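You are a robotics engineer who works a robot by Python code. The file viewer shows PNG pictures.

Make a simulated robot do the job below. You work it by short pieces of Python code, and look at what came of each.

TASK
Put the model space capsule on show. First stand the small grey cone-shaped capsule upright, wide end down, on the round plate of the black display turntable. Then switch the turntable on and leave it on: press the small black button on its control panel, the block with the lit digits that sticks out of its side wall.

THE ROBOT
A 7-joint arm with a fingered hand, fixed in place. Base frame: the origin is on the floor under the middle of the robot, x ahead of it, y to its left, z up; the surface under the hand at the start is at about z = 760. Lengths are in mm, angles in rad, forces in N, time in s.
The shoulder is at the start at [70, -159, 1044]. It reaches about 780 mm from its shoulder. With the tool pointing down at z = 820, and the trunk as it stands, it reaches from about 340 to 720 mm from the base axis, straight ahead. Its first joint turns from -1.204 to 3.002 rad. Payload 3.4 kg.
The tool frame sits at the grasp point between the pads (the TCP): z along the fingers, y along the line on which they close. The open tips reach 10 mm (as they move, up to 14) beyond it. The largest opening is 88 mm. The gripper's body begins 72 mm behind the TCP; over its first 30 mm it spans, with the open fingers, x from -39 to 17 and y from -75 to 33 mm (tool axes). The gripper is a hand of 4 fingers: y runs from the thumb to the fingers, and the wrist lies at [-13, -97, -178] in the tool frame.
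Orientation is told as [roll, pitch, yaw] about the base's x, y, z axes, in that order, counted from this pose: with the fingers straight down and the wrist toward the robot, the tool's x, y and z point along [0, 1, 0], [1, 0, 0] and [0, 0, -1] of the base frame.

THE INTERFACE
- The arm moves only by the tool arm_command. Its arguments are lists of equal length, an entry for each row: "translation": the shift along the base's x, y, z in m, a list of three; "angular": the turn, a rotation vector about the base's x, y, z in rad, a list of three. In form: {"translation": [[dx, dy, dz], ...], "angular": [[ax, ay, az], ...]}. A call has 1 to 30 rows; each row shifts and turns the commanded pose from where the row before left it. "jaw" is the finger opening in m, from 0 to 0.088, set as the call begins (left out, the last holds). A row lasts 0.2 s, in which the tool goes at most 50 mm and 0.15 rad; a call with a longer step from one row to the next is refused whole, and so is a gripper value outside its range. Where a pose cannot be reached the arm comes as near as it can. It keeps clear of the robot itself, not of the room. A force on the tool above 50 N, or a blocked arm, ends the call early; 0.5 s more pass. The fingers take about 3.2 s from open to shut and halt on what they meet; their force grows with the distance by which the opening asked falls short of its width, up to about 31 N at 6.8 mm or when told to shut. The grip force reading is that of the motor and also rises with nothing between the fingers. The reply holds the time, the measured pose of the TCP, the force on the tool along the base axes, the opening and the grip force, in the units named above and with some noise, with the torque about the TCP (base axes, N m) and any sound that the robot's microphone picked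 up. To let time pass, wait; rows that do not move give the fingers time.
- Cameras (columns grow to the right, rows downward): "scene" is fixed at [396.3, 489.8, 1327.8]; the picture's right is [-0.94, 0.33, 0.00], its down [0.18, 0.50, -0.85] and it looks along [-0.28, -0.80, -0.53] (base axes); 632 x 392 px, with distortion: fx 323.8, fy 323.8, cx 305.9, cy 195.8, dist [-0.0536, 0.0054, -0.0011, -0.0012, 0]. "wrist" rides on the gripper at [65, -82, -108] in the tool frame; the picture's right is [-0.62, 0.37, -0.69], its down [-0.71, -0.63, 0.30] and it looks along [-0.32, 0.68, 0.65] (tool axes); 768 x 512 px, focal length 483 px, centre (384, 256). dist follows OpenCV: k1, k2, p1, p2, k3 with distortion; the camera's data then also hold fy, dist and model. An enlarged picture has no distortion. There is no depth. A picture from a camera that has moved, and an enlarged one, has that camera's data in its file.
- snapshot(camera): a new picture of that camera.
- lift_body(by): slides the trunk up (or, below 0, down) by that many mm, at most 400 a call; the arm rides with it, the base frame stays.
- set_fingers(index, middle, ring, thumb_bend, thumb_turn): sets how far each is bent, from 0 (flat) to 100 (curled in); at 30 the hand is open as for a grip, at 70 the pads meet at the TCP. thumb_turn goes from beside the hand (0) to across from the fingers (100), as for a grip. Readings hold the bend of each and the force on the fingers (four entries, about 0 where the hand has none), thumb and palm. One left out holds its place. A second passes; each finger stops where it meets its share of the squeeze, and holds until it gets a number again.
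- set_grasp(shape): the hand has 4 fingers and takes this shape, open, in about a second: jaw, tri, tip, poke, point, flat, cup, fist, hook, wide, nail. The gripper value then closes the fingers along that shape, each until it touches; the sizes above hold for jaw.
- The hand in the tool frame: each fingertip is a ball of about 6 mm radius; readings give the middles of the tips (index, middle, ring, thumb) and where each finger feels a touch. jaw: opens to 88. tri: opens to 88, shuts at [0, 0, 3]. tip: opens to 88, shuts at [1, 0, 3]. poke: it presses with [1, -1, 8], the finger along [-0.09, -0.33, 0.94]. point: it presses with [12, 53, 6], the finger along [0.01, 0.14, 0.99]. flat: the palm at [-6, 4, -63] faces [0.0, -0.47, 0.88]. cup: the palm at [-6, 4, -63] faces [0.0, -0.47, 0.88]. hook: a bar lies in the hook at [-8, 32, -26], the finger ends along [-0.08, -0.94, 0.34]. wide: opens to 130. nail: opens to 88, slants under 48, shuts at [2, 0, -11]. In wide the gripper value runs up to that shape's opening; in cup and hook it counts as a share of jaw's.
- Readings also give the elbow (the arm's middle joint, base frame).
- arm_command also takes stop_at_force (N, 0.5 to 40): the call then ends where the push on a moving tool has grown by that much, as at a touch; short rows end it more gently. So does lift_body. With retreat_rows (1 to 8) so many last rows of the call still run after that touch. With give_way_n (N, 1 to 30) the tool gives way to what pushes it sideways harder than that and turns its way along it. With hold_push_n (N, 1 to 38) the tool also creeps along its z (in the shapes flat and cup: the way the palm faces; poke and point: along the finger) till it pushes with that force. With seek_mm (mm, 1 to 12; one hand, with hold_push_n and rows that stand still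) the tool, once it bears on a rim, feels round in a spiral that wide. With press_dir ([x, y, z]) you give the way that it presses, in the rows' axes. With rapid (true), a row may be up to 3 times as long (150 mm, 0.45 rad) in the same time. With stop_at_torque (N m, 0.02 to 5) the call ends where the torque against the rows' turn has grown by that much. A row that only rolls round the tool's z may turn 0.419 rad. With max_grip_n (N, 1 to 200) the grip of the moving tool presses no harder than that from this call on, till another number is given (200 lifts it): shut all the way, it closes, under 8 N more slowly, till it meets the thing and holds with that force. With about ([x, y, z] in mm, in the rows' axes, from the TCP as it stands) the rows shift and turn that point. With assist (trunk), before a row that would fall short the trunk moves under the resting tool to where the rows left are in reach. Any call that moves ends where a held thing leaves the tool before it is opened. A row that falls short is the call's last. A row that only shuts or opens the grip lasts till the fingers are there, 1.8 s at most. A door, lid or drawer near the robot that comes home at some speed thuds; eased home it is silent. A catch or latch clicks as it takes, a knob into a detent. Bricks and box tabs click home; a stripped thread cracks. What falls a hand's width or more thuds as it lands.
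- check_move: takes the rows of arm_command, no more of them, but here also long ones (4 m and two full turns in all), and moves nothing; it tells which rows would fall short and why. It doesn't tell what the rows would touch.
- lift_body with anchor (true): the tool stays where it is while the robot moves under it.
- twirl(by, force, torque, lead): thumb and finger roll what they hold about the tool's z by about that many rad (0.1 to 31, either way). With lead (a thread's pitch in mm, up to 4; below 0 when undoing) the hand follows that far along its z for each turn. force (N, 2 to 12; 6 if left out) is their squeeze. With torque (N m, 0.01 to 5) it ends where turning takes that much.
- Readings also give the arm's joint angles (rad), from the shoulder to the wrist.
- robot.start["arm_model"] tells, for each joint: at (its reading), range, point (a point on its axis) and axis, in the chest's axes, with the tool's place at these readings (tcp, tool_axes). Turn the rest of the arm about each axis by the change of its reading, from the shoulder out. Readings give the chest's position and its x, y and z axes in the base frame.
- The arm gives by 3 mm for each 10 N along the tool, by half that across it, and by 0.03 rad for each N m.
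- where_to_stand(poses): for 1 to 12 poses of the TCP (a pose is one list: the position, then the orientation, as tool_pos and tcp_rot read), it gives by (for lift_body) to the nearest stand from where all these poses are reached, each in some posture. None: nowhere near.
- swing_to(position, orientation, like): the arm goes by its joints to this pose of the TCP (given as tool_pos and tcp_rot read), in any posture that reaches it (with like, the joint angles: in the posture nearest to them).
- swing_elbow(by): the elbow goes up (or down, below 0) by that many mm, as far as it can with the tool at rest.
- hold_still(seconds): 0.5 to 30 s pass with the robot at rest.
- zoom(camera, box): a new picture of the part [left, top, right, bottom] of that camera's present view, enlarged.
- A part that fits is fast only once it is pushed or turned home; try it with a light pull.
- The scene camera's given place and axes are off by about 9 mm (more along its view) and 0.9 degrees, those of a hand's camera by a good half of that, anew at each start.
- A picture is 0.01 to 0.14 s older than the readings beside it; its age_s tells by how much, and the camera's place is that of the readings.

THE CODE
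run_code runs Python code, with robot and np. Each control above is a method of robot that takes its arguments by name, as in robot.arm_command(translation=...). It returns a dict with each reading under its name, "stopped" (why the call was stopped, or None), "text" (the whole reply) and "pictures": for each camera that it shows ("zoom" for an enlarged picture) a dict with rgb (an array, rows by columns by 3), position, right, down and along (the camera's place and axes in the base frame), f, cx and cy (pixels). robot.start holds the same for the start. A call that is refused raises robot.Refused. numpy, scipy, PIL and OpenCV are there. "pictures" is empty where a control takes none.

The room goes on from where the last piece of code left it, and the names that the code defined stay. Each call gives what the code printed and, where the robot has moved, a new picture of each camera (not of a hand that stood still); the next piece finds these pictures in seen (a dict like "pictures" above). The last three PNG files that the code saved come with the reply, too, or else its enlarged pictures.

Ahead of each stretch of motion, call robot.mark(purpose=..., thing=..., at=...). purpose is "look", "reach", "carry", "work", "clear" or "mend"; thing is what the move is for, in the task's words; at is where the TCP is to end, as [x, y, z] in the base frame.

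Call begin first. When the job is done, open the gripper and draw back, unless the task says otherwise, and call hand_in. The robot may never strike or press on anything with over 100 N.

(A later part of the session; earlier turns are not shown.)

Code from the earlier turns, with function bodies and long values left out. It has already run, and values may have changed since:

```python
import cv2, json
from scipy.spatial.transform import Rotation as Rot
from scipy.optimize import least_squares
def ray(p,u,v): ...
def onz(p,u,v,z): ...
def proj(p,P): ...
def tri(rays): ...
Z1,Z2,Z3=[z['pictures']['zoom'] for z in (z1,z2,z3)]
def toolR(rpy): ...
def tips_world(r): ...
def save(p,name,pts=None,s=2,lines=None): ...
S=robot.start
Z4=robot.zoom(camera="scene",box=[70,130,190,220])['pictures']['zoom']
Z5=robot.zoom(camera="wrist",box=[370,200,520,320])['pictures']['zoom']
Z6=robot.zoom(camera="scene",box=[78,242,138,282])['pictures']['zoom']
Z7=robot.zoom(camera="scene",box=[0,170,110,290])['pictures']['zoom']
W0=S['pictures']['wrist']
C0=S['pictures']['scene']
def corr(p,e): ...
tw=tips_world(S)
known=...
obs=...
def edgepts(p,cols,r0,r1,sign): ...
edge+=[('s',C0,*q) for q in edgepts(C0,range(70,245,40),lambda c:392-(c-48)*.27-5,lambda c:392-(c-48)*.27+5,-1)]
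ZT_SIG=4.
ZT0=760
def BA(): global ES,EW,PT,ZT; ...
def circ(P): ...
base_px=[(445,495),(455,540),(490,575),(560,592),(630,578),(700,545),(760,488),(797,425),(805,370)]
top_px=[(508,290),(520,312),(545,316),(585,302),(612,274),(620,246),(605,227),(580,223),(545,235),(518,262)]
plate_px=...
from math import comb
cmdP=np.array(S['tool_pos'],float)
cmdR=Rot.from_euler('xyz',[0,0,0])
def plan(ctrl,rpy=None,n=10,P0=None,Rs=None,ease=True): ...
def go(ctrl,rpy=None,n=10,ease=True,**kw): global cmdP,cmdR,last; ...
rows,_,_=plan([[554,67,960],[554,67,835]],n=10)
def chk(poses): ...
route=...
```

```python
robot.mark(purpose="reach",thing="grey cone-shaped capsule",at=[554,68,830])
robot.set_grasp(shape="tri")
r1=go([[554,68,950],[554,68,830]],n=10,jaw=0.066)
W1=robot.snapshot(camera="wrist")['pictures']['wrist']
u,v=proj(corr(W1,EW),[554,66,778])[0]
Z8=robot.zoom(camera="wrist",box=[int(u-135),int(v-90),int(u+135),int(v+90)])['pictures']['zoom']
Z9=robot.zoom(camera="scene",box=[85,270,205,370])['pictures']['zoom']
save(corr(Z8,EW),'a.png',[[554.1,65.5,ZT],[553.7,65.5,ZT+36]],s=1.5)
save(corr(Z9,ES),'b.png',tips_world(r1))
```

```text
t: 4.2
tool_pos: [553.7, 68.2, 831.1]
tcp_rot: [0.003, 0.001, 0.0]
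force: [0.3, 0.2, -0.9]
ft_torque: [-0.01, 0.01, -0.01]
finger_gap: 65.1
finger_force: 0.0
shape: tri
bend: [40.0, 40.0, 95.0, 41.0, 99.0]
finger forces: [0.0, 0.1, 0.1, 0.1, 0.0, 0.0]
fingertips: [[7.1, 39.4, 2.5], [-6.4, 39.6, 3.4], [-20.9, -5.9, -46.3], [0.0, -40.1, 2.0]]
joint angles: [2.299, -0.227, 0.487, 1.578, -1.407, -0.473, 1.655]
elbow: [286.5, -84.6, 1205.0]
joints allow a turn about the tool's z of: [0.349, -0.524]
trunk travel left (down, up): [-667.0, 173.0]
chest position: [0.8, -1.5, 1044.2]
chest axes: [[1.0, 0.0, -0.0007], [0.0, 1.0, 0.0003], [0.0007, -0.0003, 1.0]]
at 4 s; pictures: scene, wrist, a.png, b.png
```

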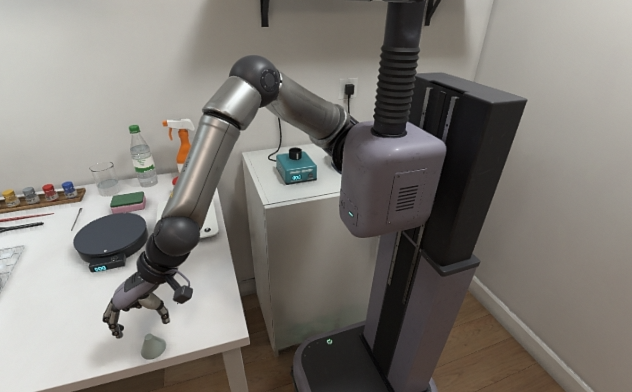

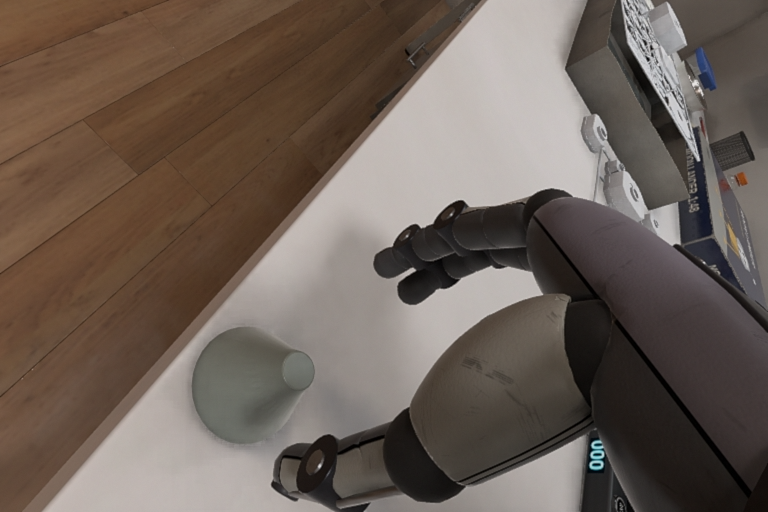

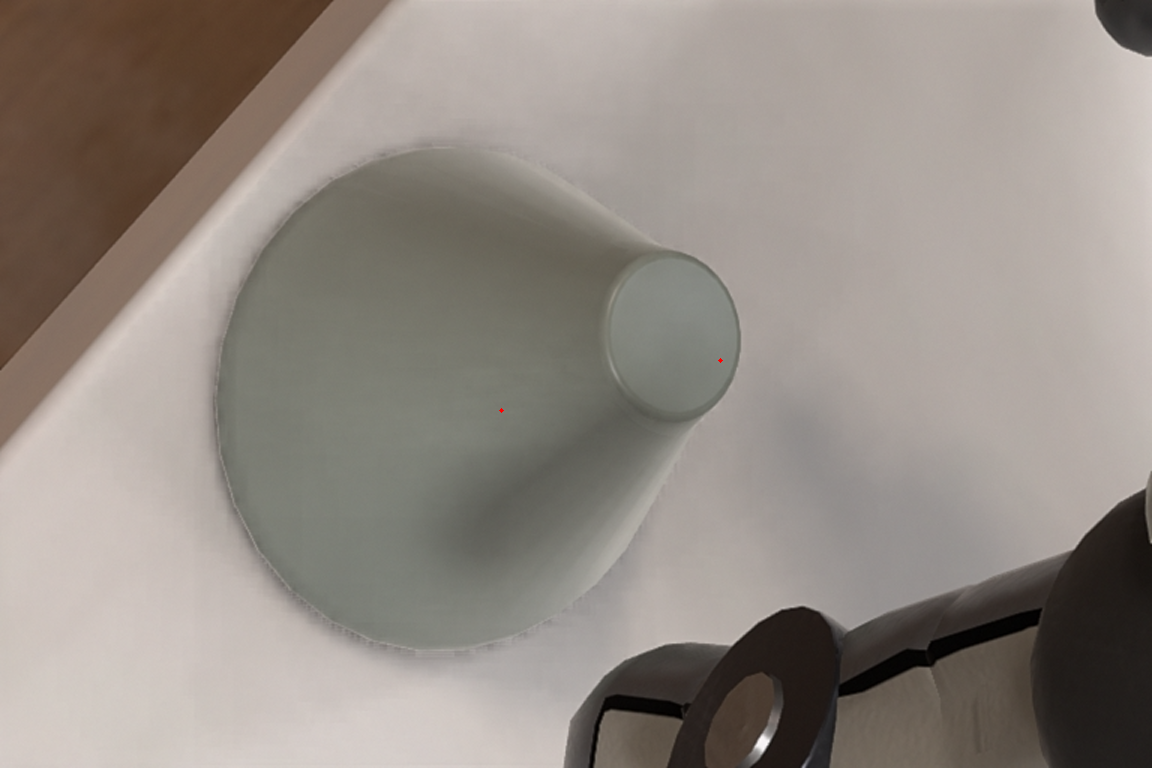

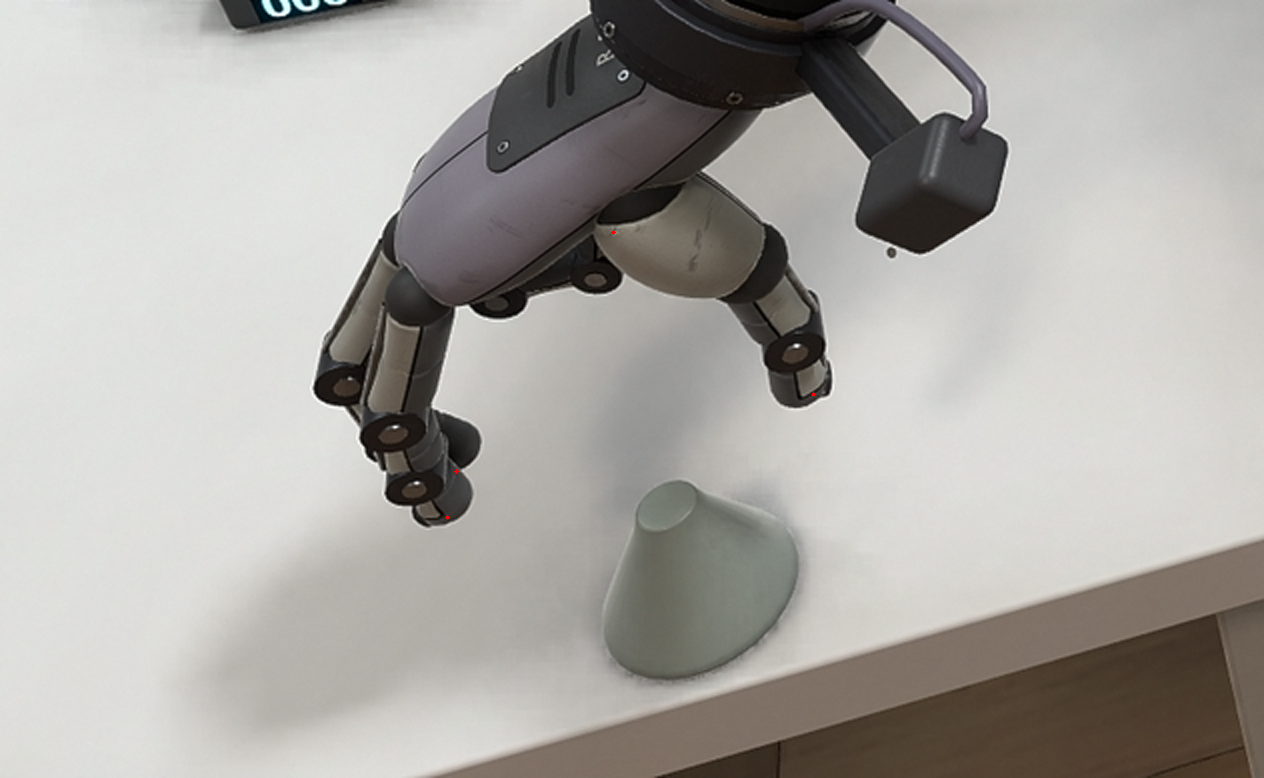

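```python
Z10=robot.zoom(camera="wrist",box=[350,195,515,315])['pictures']['zoom']
Z11=robot.zoom(camera="wrist",box=[540,420,678,512])['pictures']['zoom']
save(corr(Z10,EW),'a.png',tips_world(r1),s=1.5)
save(corr(Z11,EW),'b.png',[PT[k] for k in ('button','dig','dTL','dTR')],s=1.5)
for i in range(4):
    q=robot.snapshot(camera='wrist'); print({k:q[k] for k in q if k in ('tool_pos','tcp_rot','fingertips')},q['pictures']['wrist']['position'])
```

```text
{} [471.6 133.4 940.6]
{} [471.6 133.4 940.6]
{} [471.6 133.4 940.6]
{} [471.6 133.4 940.6]
at 4 s; pictures: a.png, b.png
```

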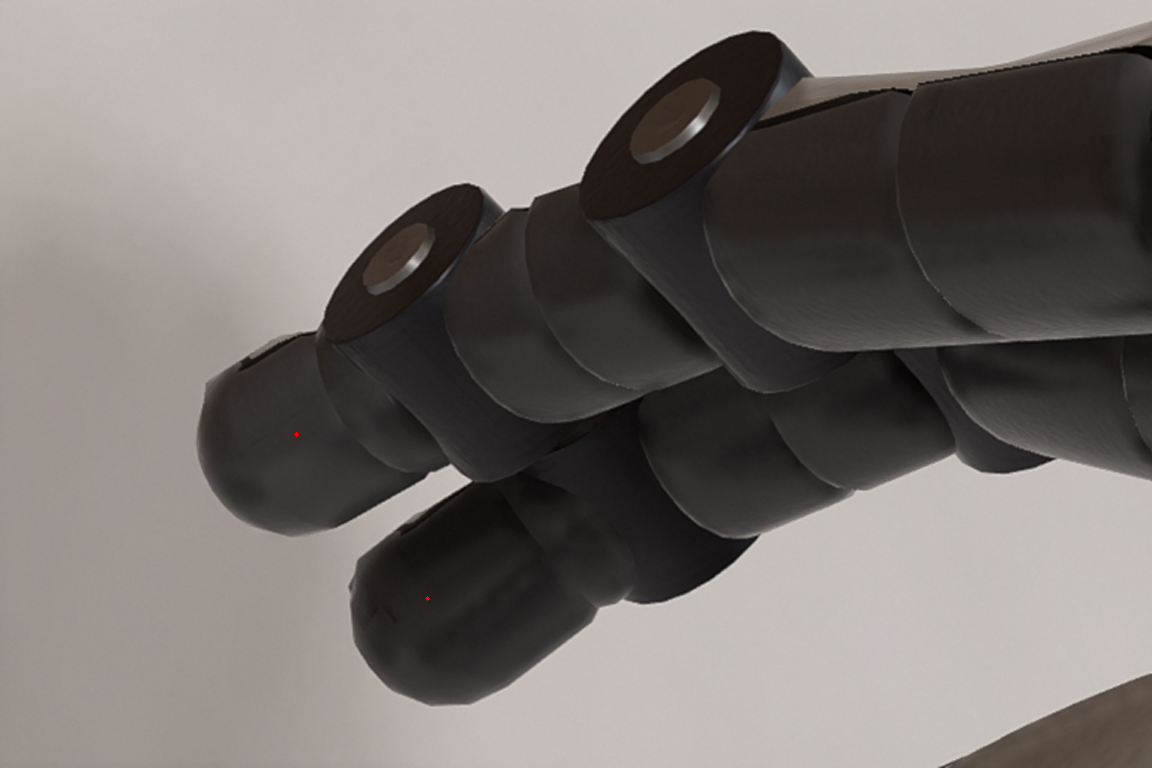

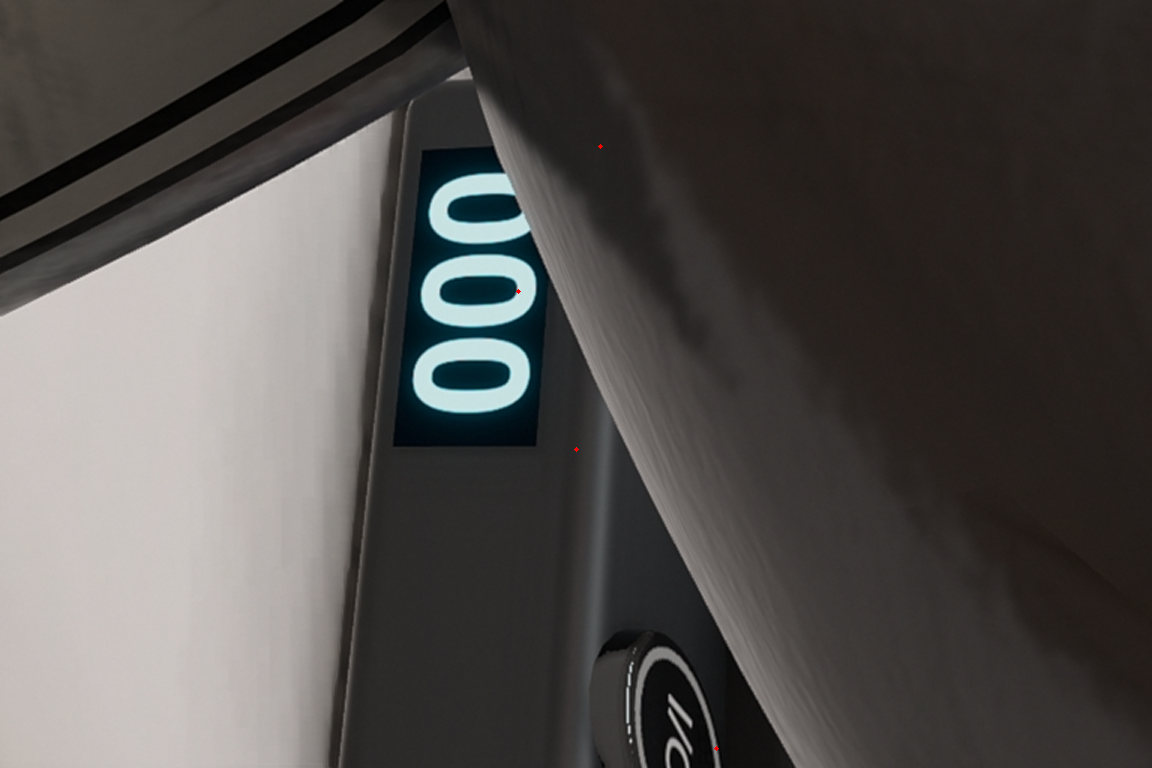

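```python
t1=tips_world(r1)
known+=[('w',Z10,296/1.5,437/1.5,t1[0],.6),('w',Z10,446/1.5,611/1.5,t1[1],.6),
        ('s',Z9,443/2,497/2,t1[0],1.),('s',Z9,453/2,442/2,t1[1],1.),('s',Z9,798/2,380/2,t1[3],1.)]
obs['dig'].append(('w',Z11,478/1.5,290.5/1.5)); obs['dTR'].append(('w',Z11,536/1.5,446/1.5)); obs['button'].append(('w',Z11,678/1.5,746/1.5))
obs['dBR']=[('w',Z11,393/1.5,446/1.5),('s',Z6,627/2,521/2),('w',Z3,243,198)]
obs['dBL']=[('w',Z11,422/1.5,150/1.5),('s',Z6,368/2,574/2),('w',Z3,299,100)]
obs['ctop']=[('w',Z8,673/1.5,335/1.5),('s',Z1,564/2,269/2)]
obs['k1']=[('s',Z9,393/2,434/2),('w',Z10,673/1.5,117/1.5)]
obs['k2']=[('s',Z9,414/2,490/2),('w',Z10,396/1.5,256/1.5)]
obs['k3']=[('s',Z9,794/2,353/2),('w',Z8,739/1.5,720/1.5)]
BA()
wb=[(440,147),(370,163),(300,207),(243,285),(218,390),(232,490),(280,578),(350,632),(430,651),(510,638),(590,590)]
for h in (0,2,4):
    print(h,'base s',circ([onz(corr(Z1,ES),u/2,v/2,ZT+h) for u,v in base_px]),'w',circ([onz(corr(Z8,EW),u/1.5,v/1.5,ZT+h) for u,v in wb]))
print('plate',circ([onz(corr(Z2,ES),u/2,v/2,PT['dot'][2]) for u,v in plate_px]))
```

```text
cost 13.126699805499605 ES [  6.644   1.85  -16.602   0.004  -0.006  -0.011] EW [ 2.598 -3.985 -5.058 -0.    -0.005 -0.001] table [760.018  99.027  -0.005] [2.235 1.612 0.008]
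button [ 650.356 -199.384  785.111] [1.631 2.067 1.88 ]
dot [ 669.912 -218.21   798.779] [1.856 2.628 2.397]
dig [ 685.294 -187.987  771.252] [1.71  2.086 1.929]
dTL [ 699.597 -187.731  778.101] [1.843 2.412 2.29 ]
dTR [ 670.093 -187.992  777.471] [1.655 2.046 1.884]
j1 [ 579.82   -63.146 1034.1  ] [1.157 1.061 1.104]
j2 [ 587.064  -64.622 1014.373] [1.13  1.065 1.15 ]
j3 [ 498.343  -67.877 1020.108] [0.954 1.528 1.57 ]
tray1 [ 807.374 -628.654  775.728] [ 8.769 18.575  9.942]
dBR [ 670.251 -187.864  764.933] [1.686 2.098 1.943]
dBL [ 699.886 -187.753  765.06 ] [1.766 2.127 1.976]
ctop [551.625  70.755 799.069] [1.199 1.632 2.567]
k1 [592.511  84.067 863.313] [1.259 1.046 1.304]
k2 [594.481  82.701 841.855] [1.314 1.099 1.511]
k3 [510.915  77.729 849.385] [1.408 2.908 4.099]
0 base s (array([552.547,  69.232,  23.542]), np.float64(0.10291284605940137)) w (array([553.392,  69.321,  23.84 ]), np.float64(0.08874333639865933))
2 base s (array([551.999,  70.752,  23.46 ]), np.float64(0.10255491686557612)) w (array([552.518,  70.037,  23.584]), np.float64(0.08779374137860214))
4 base s (array([551.451,  72.271,  23.378]), np.float64(0.10219698767171503)) w (array([551.643,  70.753,  23.329]), np.float64(0.08684414635850965))
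plate (array([ 669.203, -299.337,   88.944]), np.float64(0.7574613739419338))
at 4 s; pictures: none, as the robot has not moved
```

```python
robot.mark(purpose="reach",thing="grey cone-shaped capsule",at=[552,70.4,772])
r2=go([[552,70.4,815],[552,70.4,772]],n=8,ease=False,stop_at_force=3)
if not r2['stopped']:
    r3=robot.arm_command(translation=[[0,0,0]],angular=[[0,0,0]],jaw=0.0,max_grip_n=8); print(r3['text'])
Za=robot.zoom(camera="scene",box=[105,300,205,380])['pictures']['zoom']
Zb=robot.zoom(camera="wrist",box=[230,230,560,500])['pictures']['zoom']
```

```text
t: 7.0
tool_pos: [552.5, 72.0, 772.1]
tcp_rot: [0.003, 0.003, 0.0]
force: [-0.7, 0.3, -0.1]
ft_torque: [-0.01, 0.04, -0.01]
finger_gap: 65.1
finger_force: 0.2
shape: tri
bend: [40.0, 40.0, 95.0, 41.0, 99.0]
finger forces: [0.0, 0.0, 0.0, 0.1, 0.0, 0.0]
fingertips: [[7.1, 39.4, 2.5], [-6.4, 39.6, 3.4], [-20.9, -5.9, -46.3], [0.0, -40.1, 2.0]]
joint angles: [2.1, -0.185, 0.532, 1.531, -1.721, -0.555, 1.866]
elbow: [314.9, -94.6, 1162.5]
joints allow a turn about the tool's z of: [1.047, -2.094]
trunk travel left (down, up): [-667.0, 173.0]
chest position: [1.0, -1.5, 1044.5]
chest axes: [[1.0, 0.0, -0.0009], [0.0, 1.0, 0.0003], [0.0009, -0.0003, 1.0]]
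t: 9.2
tool_pos: [552.2, 70.5, 773.4]
tcp_rot: [0.003, 0.001, 0.0]
force: [0.3, 1.2, 1.6]
mean force: [0.13, -0.02, 0.77]
ft_torque: [0.0, 0.0, -0.03]
finger_gap: 32.7
finger_force: 8.1
shape: tri
bend: [55.0, 55.0, 99.0, 54.0, 100.0]
finger forces: [3.0, 3.9, 0.0, 0.0, 6.7, 0.1]
fingertips: [[7.2, 21.9, 2.9], [-8.6, 23.2, 5.0], [-21.3, -6.4, -51.8], [0.1, -24.2, 3.3]]
touch: [[5.8, 17.6, 5.2], [-5.6, 19.5, 7.1], -, [0.4, -21.3, 3.8]]
joint angles: [2.101, -0.185, 0.531, 1.531, -1.721, -0.555, 1.864]
elbow: [317.7, -94.4, 1158.5]
joints allow a turn about the tool's z of: [1.047, -2.094]
trunk travel left (down, up): [-667.0, 173.0]
chest position: [0.8, -1.5, 1044.4]
chest axes: [[1.0, 0.0, -0.0007], [0.0, 1.0, 0.0003], [0.0007, -0.0003, 1.0]]
at 9 s; pictures: scene, wrist, 036_zoom.png, 037_zoom.png
```

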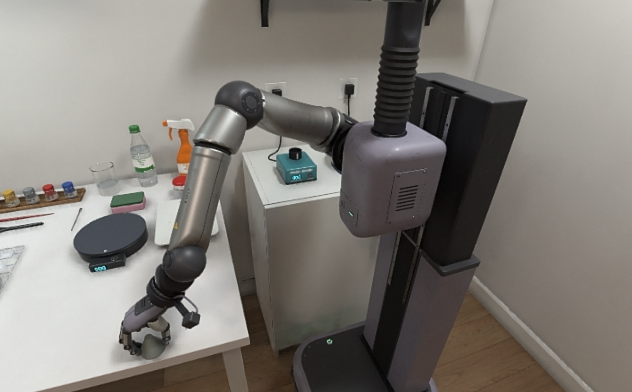

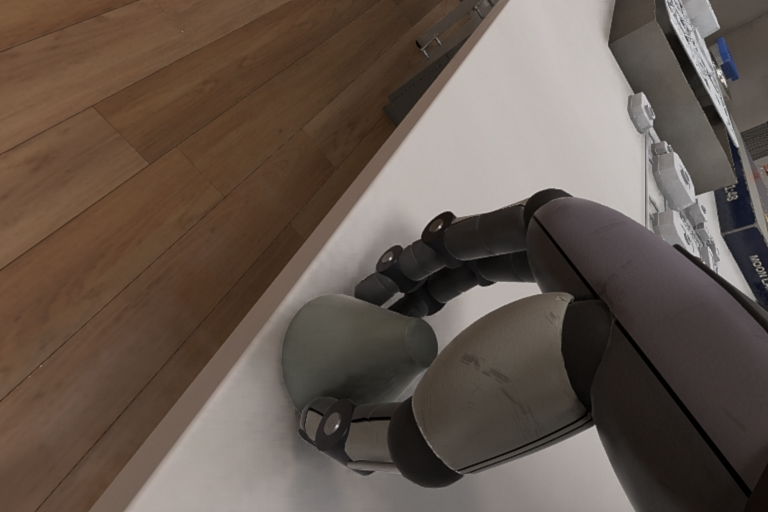

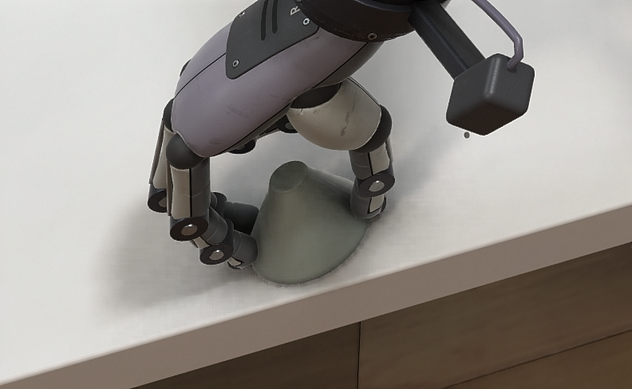

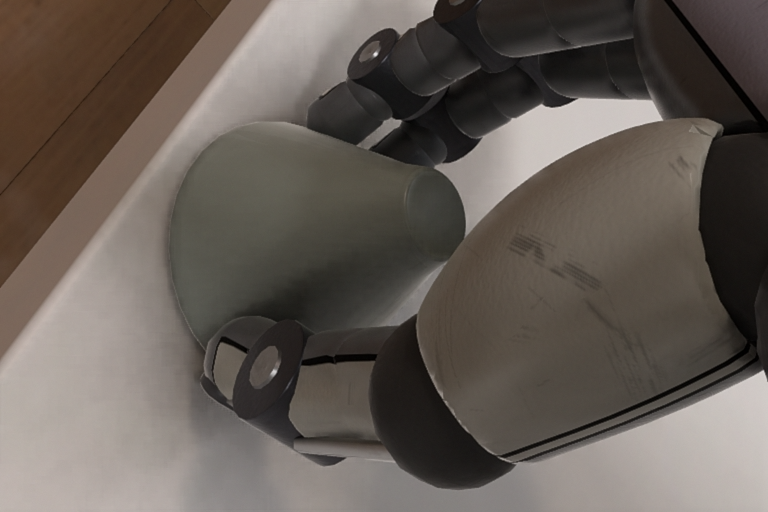

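```python
robot.mark(purpose="carry",thing="grey cone-shaped capsule",at=[669,-299,812])
r4=go([[552,70.4,790],[555,61,800]],n=4)
Zc=robot.zoom(camera="scene",box=[105,290,205,370])['pictures']['zoom']
Zd=robot.zoom(camera="wrist",box=[230,230,560,500])['pictures']['zoom']
```

```text
t: 10.5
tool_pos: [554.6, 61.8, 800.0]
tcp_rot: [0.003, 0.001, 0.0]
force: [-0.4, 0.0, -0.5]
ft_torque: [0.01, -0.01, 0.01]
finger_gap: 32.7
finger_force: 8.3
shape: tri
bend: [56.0, 55.0, 100.0, 55.0, 100.0]
finger forces: [3.1, 4.0, 0.1, 0.0, 6.8, 0.1]
fingertips: [[8.2, 22.2, 2.7], [-7.7, 22.2, 3.1], [-20.4, -3.3, -55.2], [0.0, -22.6, 2.1]]
touch: [[6.6, 17.6, 5.0], [-5.9, 19.0, 5.9], -, [0.2, -19.9, 3.8]]
joint angles: [2.175, -0.138, 0.55, 1.574, -1.655, -0.555, 1.782]
elbow: [309.8, -105.5, 1180.5]
joints allow a turn about the tool's z of: [1.047, -0.524]
trunk travel left (down, up): [-667.0, 173.0]
chest position: [1.0, -1.6, 1044.4]
chest axes: [[1.0, 0.0, -0.0008], [0.0, 1.0, 0.0004], [0.0008, -0.0004, 1.0]]
at 10 s; pictures: scene, wrist, 040_zoom.png, 041_zoom.png
```

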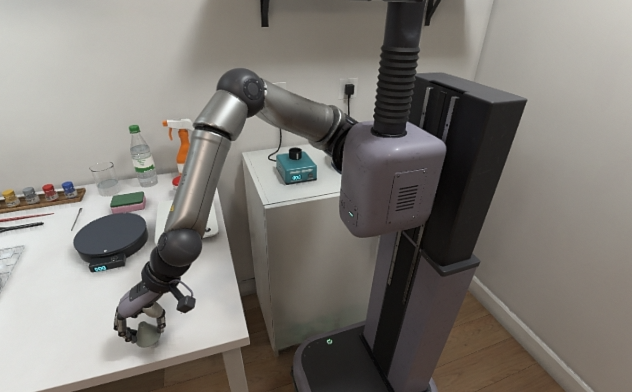

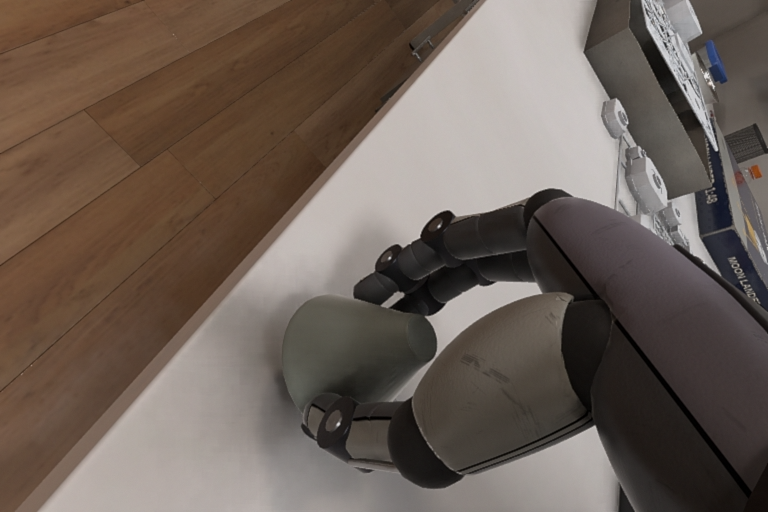

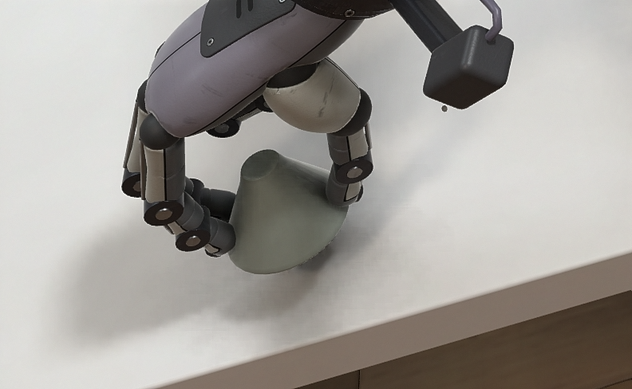

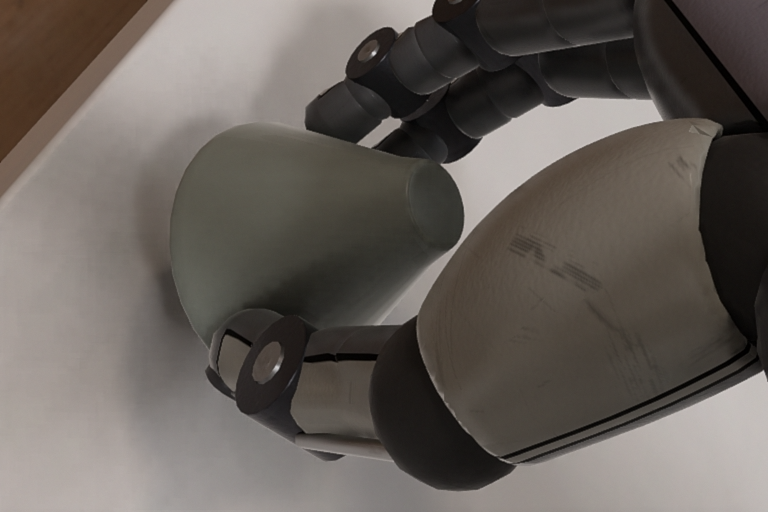

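```python
r5=go([[575,0,865],[669,-299,890],[669,-299,826]],n=17)
Ze=robot.zoom(camera="scene",box=[60,190,165,285])['pictures']['zoom']
Zf=robot.zoom(camera="wrist",box=[230,230,560,500])['pictures']['zoom']
```

```text
t: 14.7
tool_pos: [669.7, -298.8, 827.1]
tcp_rot: [0.003, 0.001, 0.0]
force: [-0.7, 0.3, -0.2]
ft_torque: [0.03, -0.05, 0.01]
finger_gap: 31.1
finger_force: 7.5
shape: tri
bend: [56.0, 56.0, 100.0, 55.0, 100.0]
finger forces: [3.4, 3.4, 0.0, 0.0, 6.3, 0.1]
fingertips: [[6.5, 21.1, 3.6], [-8.7, 22.1, 4.5], [-20.4, -3.3, -55.2], [0.0, -22.6, 2.1]]
touch: [[5.5, 17.7, 5.5], [-5.6, 18.1, 6.3], -, [-0.1, -19.4, 3.9]]
joint angles: [1.918, 0.67, 0.682, 1.035, -1.089, -0.546, 0.206]
elbow: [292.8, -317.5, 1103.0]
joints allow a turn about the tool's z of: [1.396, -0.698]
trunk travel left (down, up): [-667.0, 173.0]
chest position: [2.0, -2.2, 1043.4]
chest axes: [[1.0, 0.0, -0.001], [0.0, 1.0, 0.0015], [0.001, -0.0015, 1.0]]
at 15 s; pictures: scene, wrist, 044_zoom.png, 045_zoom.png
```

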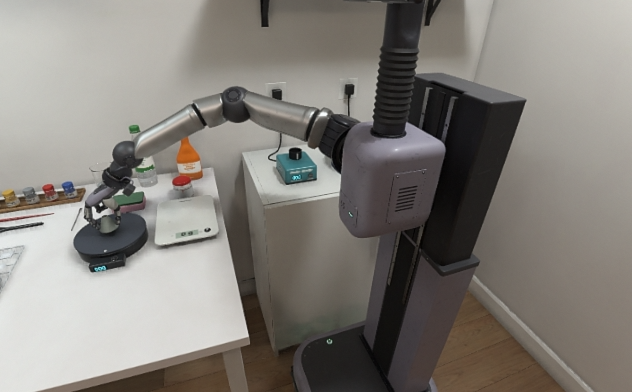

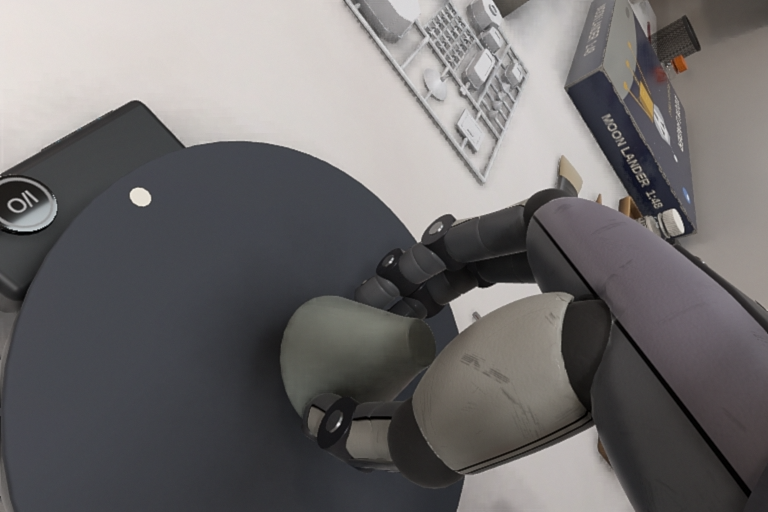

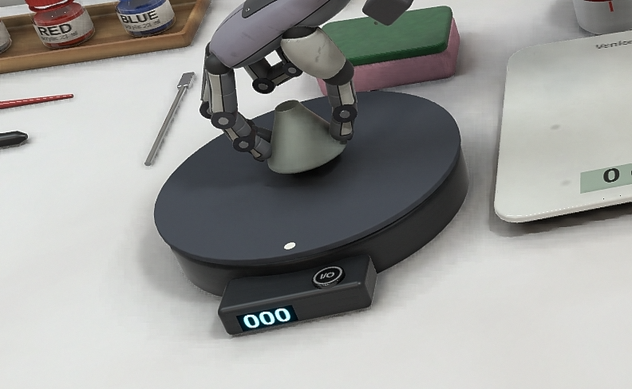

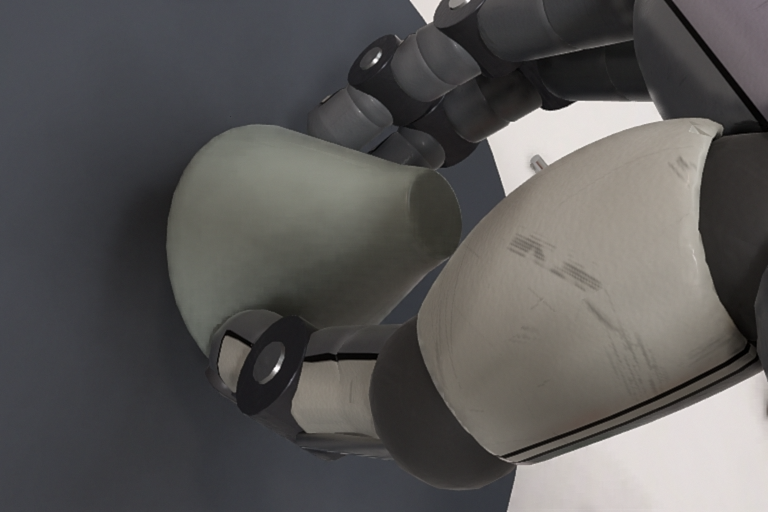

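```python
W5=seen['wrist']
Zg=robot.zoom(camera="wrist",box=[0,130,180,250])['pictures']['zoom']
save(corr(Zg,EW),'a.png',[PT['button'],PT['dot']],s=1.5)
a=np.linspace(0,2*np.pi,72)
save(corr(W5,EW),'b.png',np.c_[669.2+88.9*np.cos(a),-299.3+88.9*np.sin(a),a*0+798.8],s=2)
Zh=robot.zoom(camera="scene",box=[80,196,140,240])['pictures']['zoom']
save(corr(Zh,ES),'c.png',tips_world(r5))
```

```text
at 15 s; pictures: a.png, b.png, c.png
```

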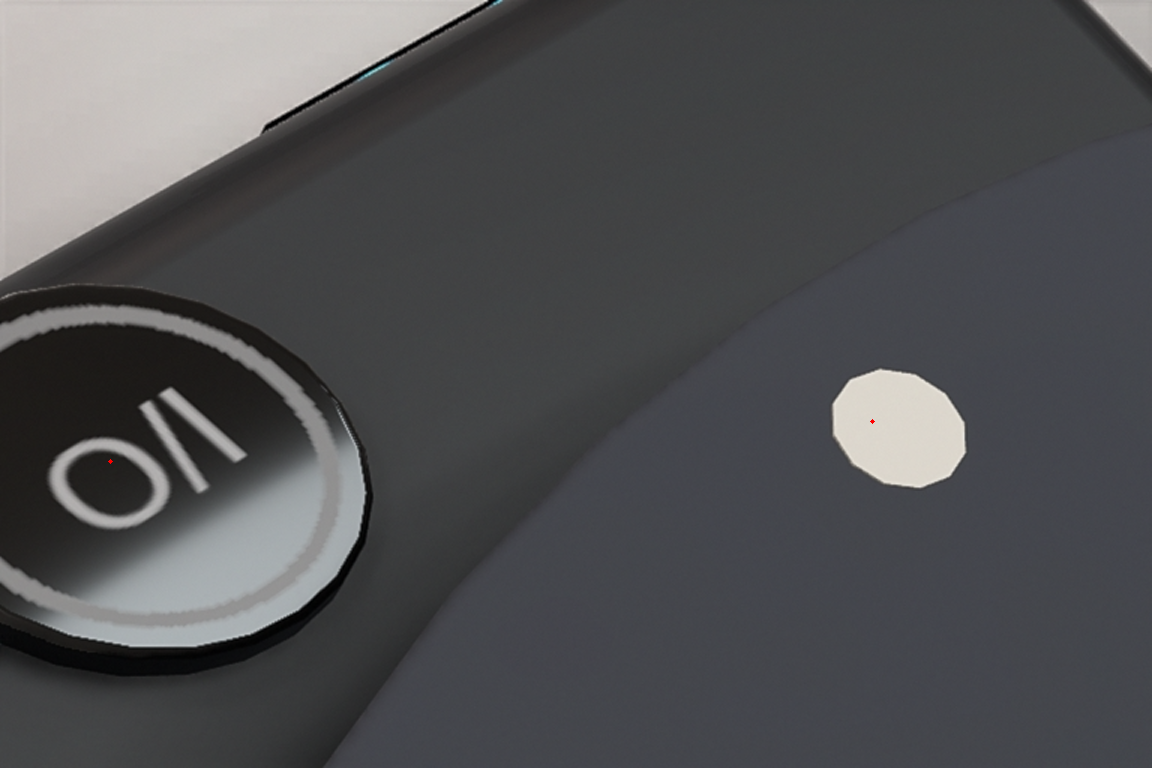

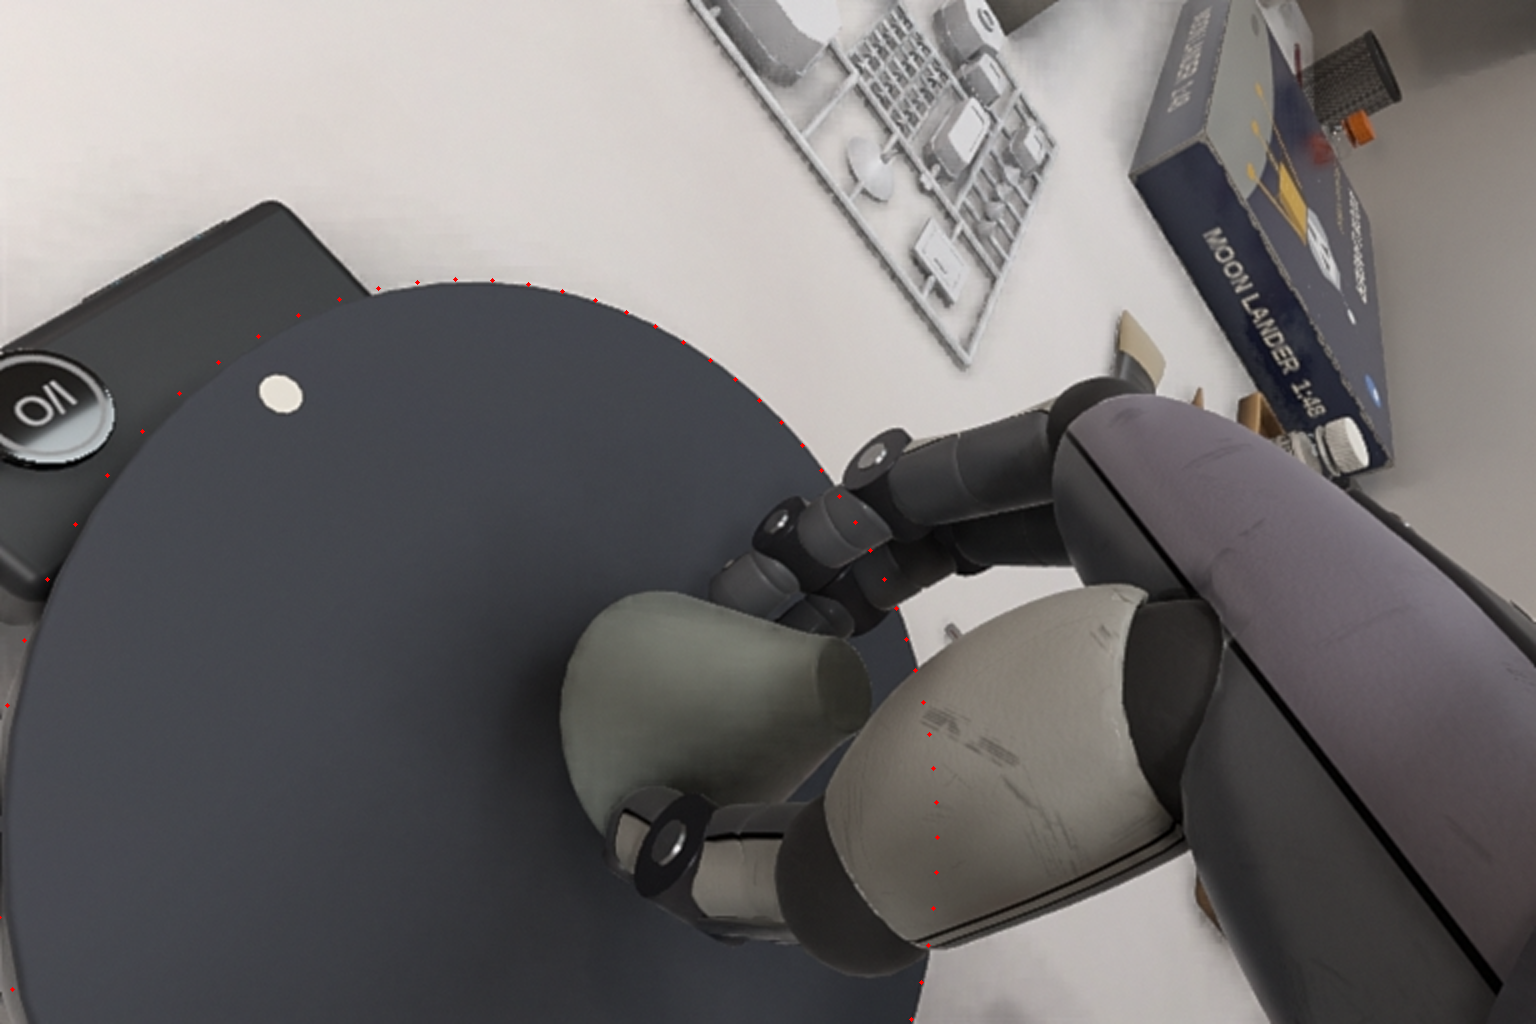

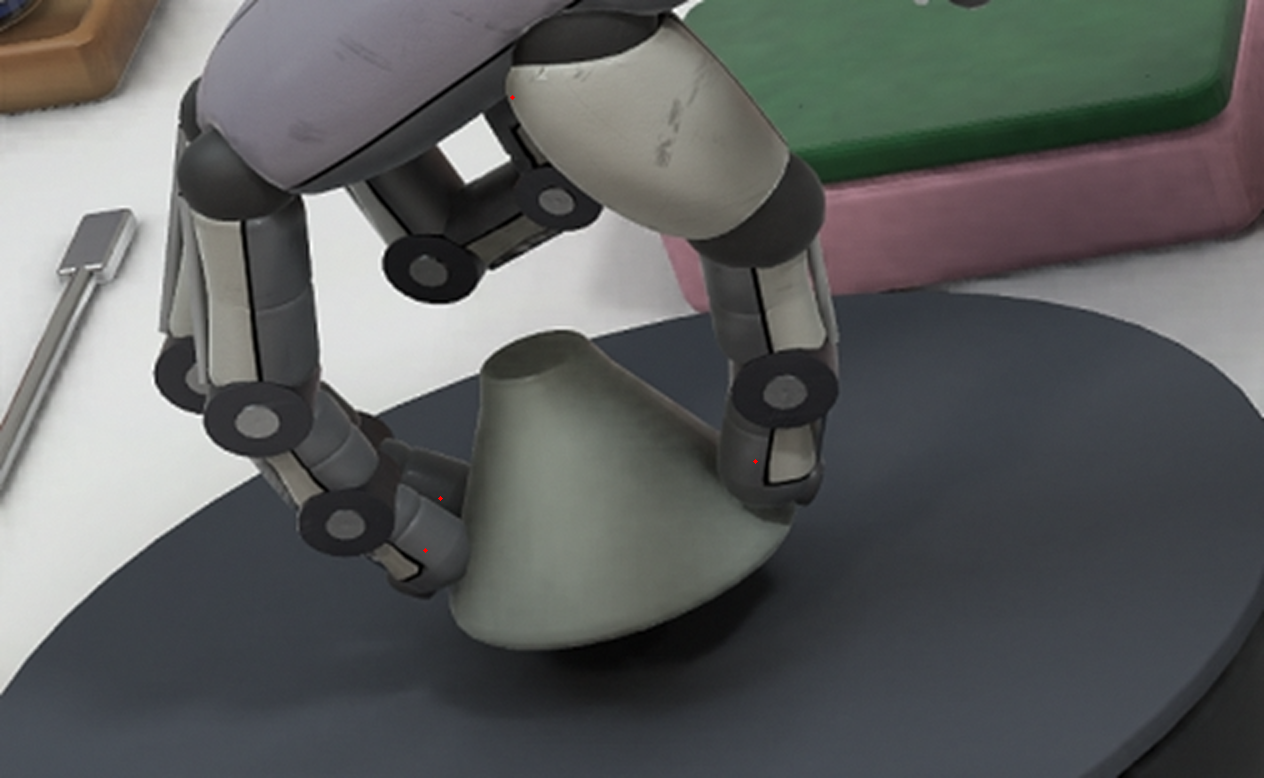

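```python
obs['button'].append(('w',Zg,135/1.5,465/1.5)); obs['dot'].append(('w',Zg,899/1.5,428/1.5))
obs['sprue']=[('w',W5,966/2,362/2),('s',Z7,399/2,484/2)]
obs['m1']=[('s',Zh,257/2,422/2),('w',W5,872/2,456/2)]
obs['m2']=[('s',Zh,345/2,525/2),('w',Zf,371,58)]
obs['m3']=[('s',Zh,785/2,392/2),('w',Zf,269,361)]
BA()
pl,_=circ([onz(corr(Z2,ES),u/2,v/2,PT['dot'][2]) for u,v in plate_px]); print(pl)
robot.mark(purpose="carry",thing="grey cone-shaped capsule",at=[669,-299.5,812])
r6=go([[669,-299.5,808]],n=10,ease=False,stop_at_force=2.0)
Zi=robot.zoom(camera="scene",box=[80,198,140,242])['pictures']['zoom']
```

```text
cost 13.352707634062627 ES [  7.552   2.435 -16.117   0.004  -0.008  -0.011] EW [ 2.387 -3.851 -5.046  0.001 -0.004 -0.002] table [759.896  98.862  -0.004] [2.158 1.464 0.008]
button [ 650.927 -200.052  784.898] [1.139 0.903 1.281]
dot [ 670.675 -219.151  798.357] [1.222 0.903 1.384]
dig [ 685.68  -188.178  771.411] [1.459 1.932 1.851]
dTL [ 700.014 -187.955  778.211] [1.606 2.274 2.214]
dTR [ 670.465 -188.184  777.624] [1.406 1.909 1.811]
j1 [ 579.821  -63.14  1034.057] [1.139 1.05  1.086]
j2 [ 587.085  -64.63  1014.336] [1.114 1.06  1.135]
j3 [ 498.329  -67.908 1020.028] [0.945 1.448 1.523]
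tray1 [ 808.733 -630.146  775.757] [ 8.273 17.955  9.617]
dBR [ 670.638 -188.073  765.079] [1.426 1.95  1.874]
dBL [ 700.285 -187.945  765.226] [1.515 1.956 1.892]
ctop [551.637  70.71  799.076] [1.179 1.598 2.505]
k1 [592.452  84.1   863.301] [1.25  1.044 1.296]
k2 [594.443  82.714 841.852] [1.306 1.097 1.502]
k3 [510.869  77.733 849.369] [1.389 2.794 3.978]
sprue [ 907.976 -357.652  764.697] [3.118 2.218 2.485]
m1 [ 701.527 -283.795  855.68 ] [1.604 1.293 1.569]
m2 [ 697.06  -285.471  834.821] [1.6   1.281 1.68 ]
m3 [ 638.139 -291.687  841.027] [1.469 1.714 2.043]
[ 670.049 -300.564   89.157]
t: 17.1
tool_pos: [670.4, -298.1, 814.3]
tcp_rot: [0.003, 0.001, 0.0]
force: [0.2, 0.1, -0.1]
ft_torque: [-0.01, -0.06, 0.02]
finger_gap: 30.8
finger_force: 7.9
shape: tri
bend: [56.0, 56.0, 100.0, 55.0, 100.0]
finger forces: [2.8, 3.6, 0.1, 0.1, 6.2, 0.0]
fingertips: [[6.5, 21.1, 3.6], [-8.2, 21.1, 3.4], [-20.4, -3.3, -55.2], [-0.4, -24.5, 2.4]]
touch: [[6.6, 16.9, 5.8], [-6.0, 17.7, 7.2], -, [0.3, -19.8, 3.9]]
joint angles: [1.894, 0.665, 0.675, 1.026, -1.082, -0.522, 0.204]
elbow: [296.2, -319.3, 1096.6]
joints allow a turn about the tool's z of: [1.396, -0.698]
trunk travel left (down, up): [-666.0, 174.0]
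chest position: [1.8, -2.1, 1043.4]
chest axes: [[1.0, 0.0, -0.0009], [0.0, 1.0, 0.0015], [0.0009, -0.0015, 1.0]]
stopped in row 9: the force on the tool changed by as much as was asked; the commanded pose now lies on the row's line, as far along as the tool got
at 17 s; pictures: scene, wrist, 050_zoom.png
```

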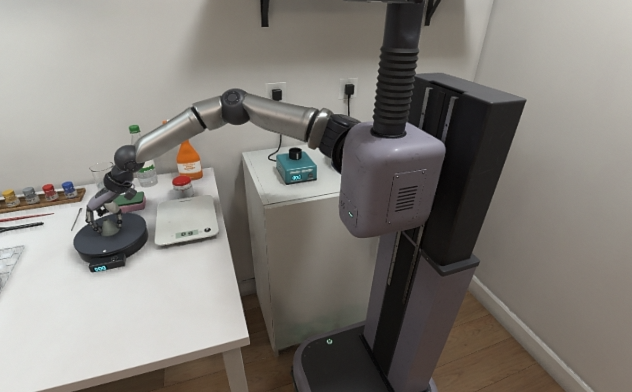

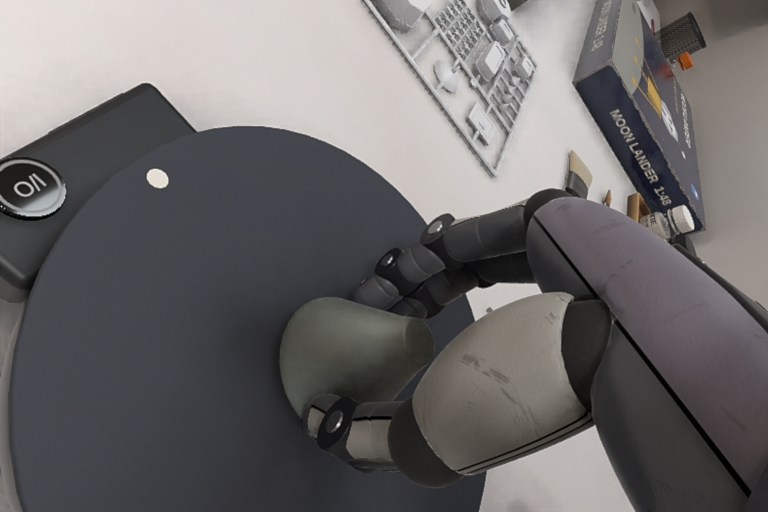

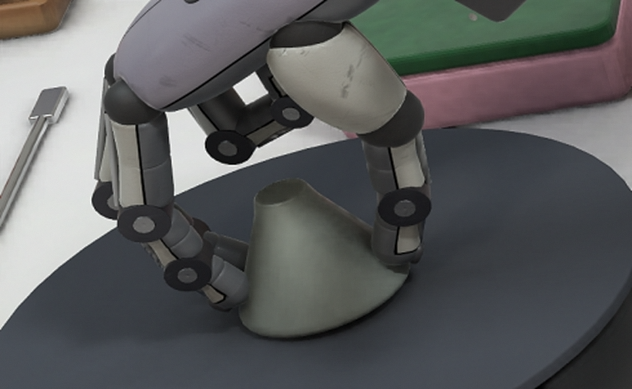

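```python
robot.mark(purpose="clear",thing="grey cone-shaped capsule",at=[669,-299.5,814])
r7=robot.arm_command(translation=[[0,0,0]],angular=[[0,0,0]],jaw=0.054); print(r7['text'])
cmdP=np.array([669,-299.4,r7['tool_pos'][2]-0.5])
if max(r7['finger forces'])<0.6 and not r7['stopped']:
    robot.mark(purpose="reach",thing="small black button on the turntable's control panel",at=[652,-200,824])
    r8=go([[669,-299.4,875],[655,-215,875],[652,-200,824]],n=9)
    r9=robot.set_grasp(shape="poke"); print(r9['text'])
    Zj=robot.zoom(camera="scene",box=[60,195,165,285])['pictures']['zoom']
    Zk=robot.zoom(camera="wrist",box=[230,260,500,440])['pictures']['zoom']
    save(corr(Zj,ES),'a.png',np.r_[tips_world(r9),[PT['button']]])
    save(corr(Zk,EW),'b.png',np.r_[tips_world(r9),[PT['button']]],s=1.5)
    print(tips_world(r9))
```

```text
t: 18.4
tool_pos: [670.5, -297.8, 814.3]
tcp_rot: [0.003, 0.001, 0.0]
force: [-0.7, 0.3, -0.6]
mean force: [0.07, -0.17, 0.26]
ft_torque: [-0.03, -0.01, -0.02]
finger_gap: 53.0
finger_force: 0.0
shape: tri
bend: [46.0, 45.0, 96.0, 46.0, 100.0]
finger forces: [0.0, 0.1, 0.1, 0.0, 0.0, 0.0]
fingertips: [[7.3, 32.2, 2.5], [-8.9, 32.6, 4.2], [-21.4, -5.8, -47.5], [-0.1, -33.8, 2.2]]
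joint angles: [1.894, 0.665, 0.675, 1.026, -1.082, -0.522, 0.204]
elbow: [296.2, -319.3, 1096.6]
joints allow a turn about the tool's z of: [1.396, -0.698]
trunk travel left (down, up): [-666.0, 174.0]
chest position: [1.9, -2.1, 1043.4]
chest axes: [[1.0, 0.0, -0.001], [0.0, 1.0, 0.0014], [0.001, -0.0014, 1.0]]
t: 20.7
tool_pos: [652.4, -200.1, 825.6]
tcp_rot: [0.003, 0.001, 0.0]
force: [0.2, -0.6, 1.2]
ft_torque: [-0.01, 0.02, 0.01]
finger_gap: 53.2
finger_force: 0.1
shape: tri
bend: [46.0, 45.0, 95.0, 46.0, 100.0]
finger forces: [0.1, 0.0, 0.0, 0.0, 0.0, 0.0]
fingertips: [[7.3, 32.2, 2.5], [-8.9, 32.6, 4.2], [-21.4, -5.8, -47.5], [-0.1, -33.8, 2.2]]
joint angles: [2.082, 0.471, 0.466, 1.307, -1.262, -0.422, 0.71]
elbow: [302.7, -276.2, 1149.2]
joints allow a turn about the tool's z of: [1.571, -1.047]
trunk travel left (down, up): [-666.0, 174.0]
chest position: [1.9, -1.9, 1043.1]
chest axes: [[1.0, 0.0, -0.001], [0.0, 1.0, 0.0012], [0.001, -0.0012, 1.0]]
t: 22.3
tool_pos: [652.6, -199.8, 825.4]
tcp_rot: [0.003, 0.001, 0.0]
force: [0.9, -0.1, 0.0]
ft_torque: [0.06, -0.01, -0.01]
finger_gap: 0.0
finger_force: 0.0
shape: poke
bend: [70.0, 92.0, 92.0, 100.0, 94.0]
finger forces: [0.0, 0.1, 0.1, 0.0, 0.1, 0.0]
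fingertips: [[1.9, 4.2, 3.5], [-8.0, -2.0, -38.5], [-21.1, -5.6, -42.0], [9.0, 1.7, -32.3]]
joint angles: [2.08, 0.469, 0.466, 1.306, -1.262, -0.422, 0.71]
elbow: [302.7, -276.2, 1149.2]
trunk travel left (down, up): [-666.0, 174.0]
chest position: [1.9, -1.8, 1043.1]
chest axes: [[1.0, 0.0, -0.001], [0.0, 1.0, 0.0012], [0.001, -0.0012, 1.0]]
[[ 656.797 -197.89   821.902]
 [ 650.638 -207.915  863.878]
 [ 647.042 -221.026  867.342]
 [ 654.332 -190.897  857.725]]
at 22 s; pictures: scene, wrist, a.png, b.png
```

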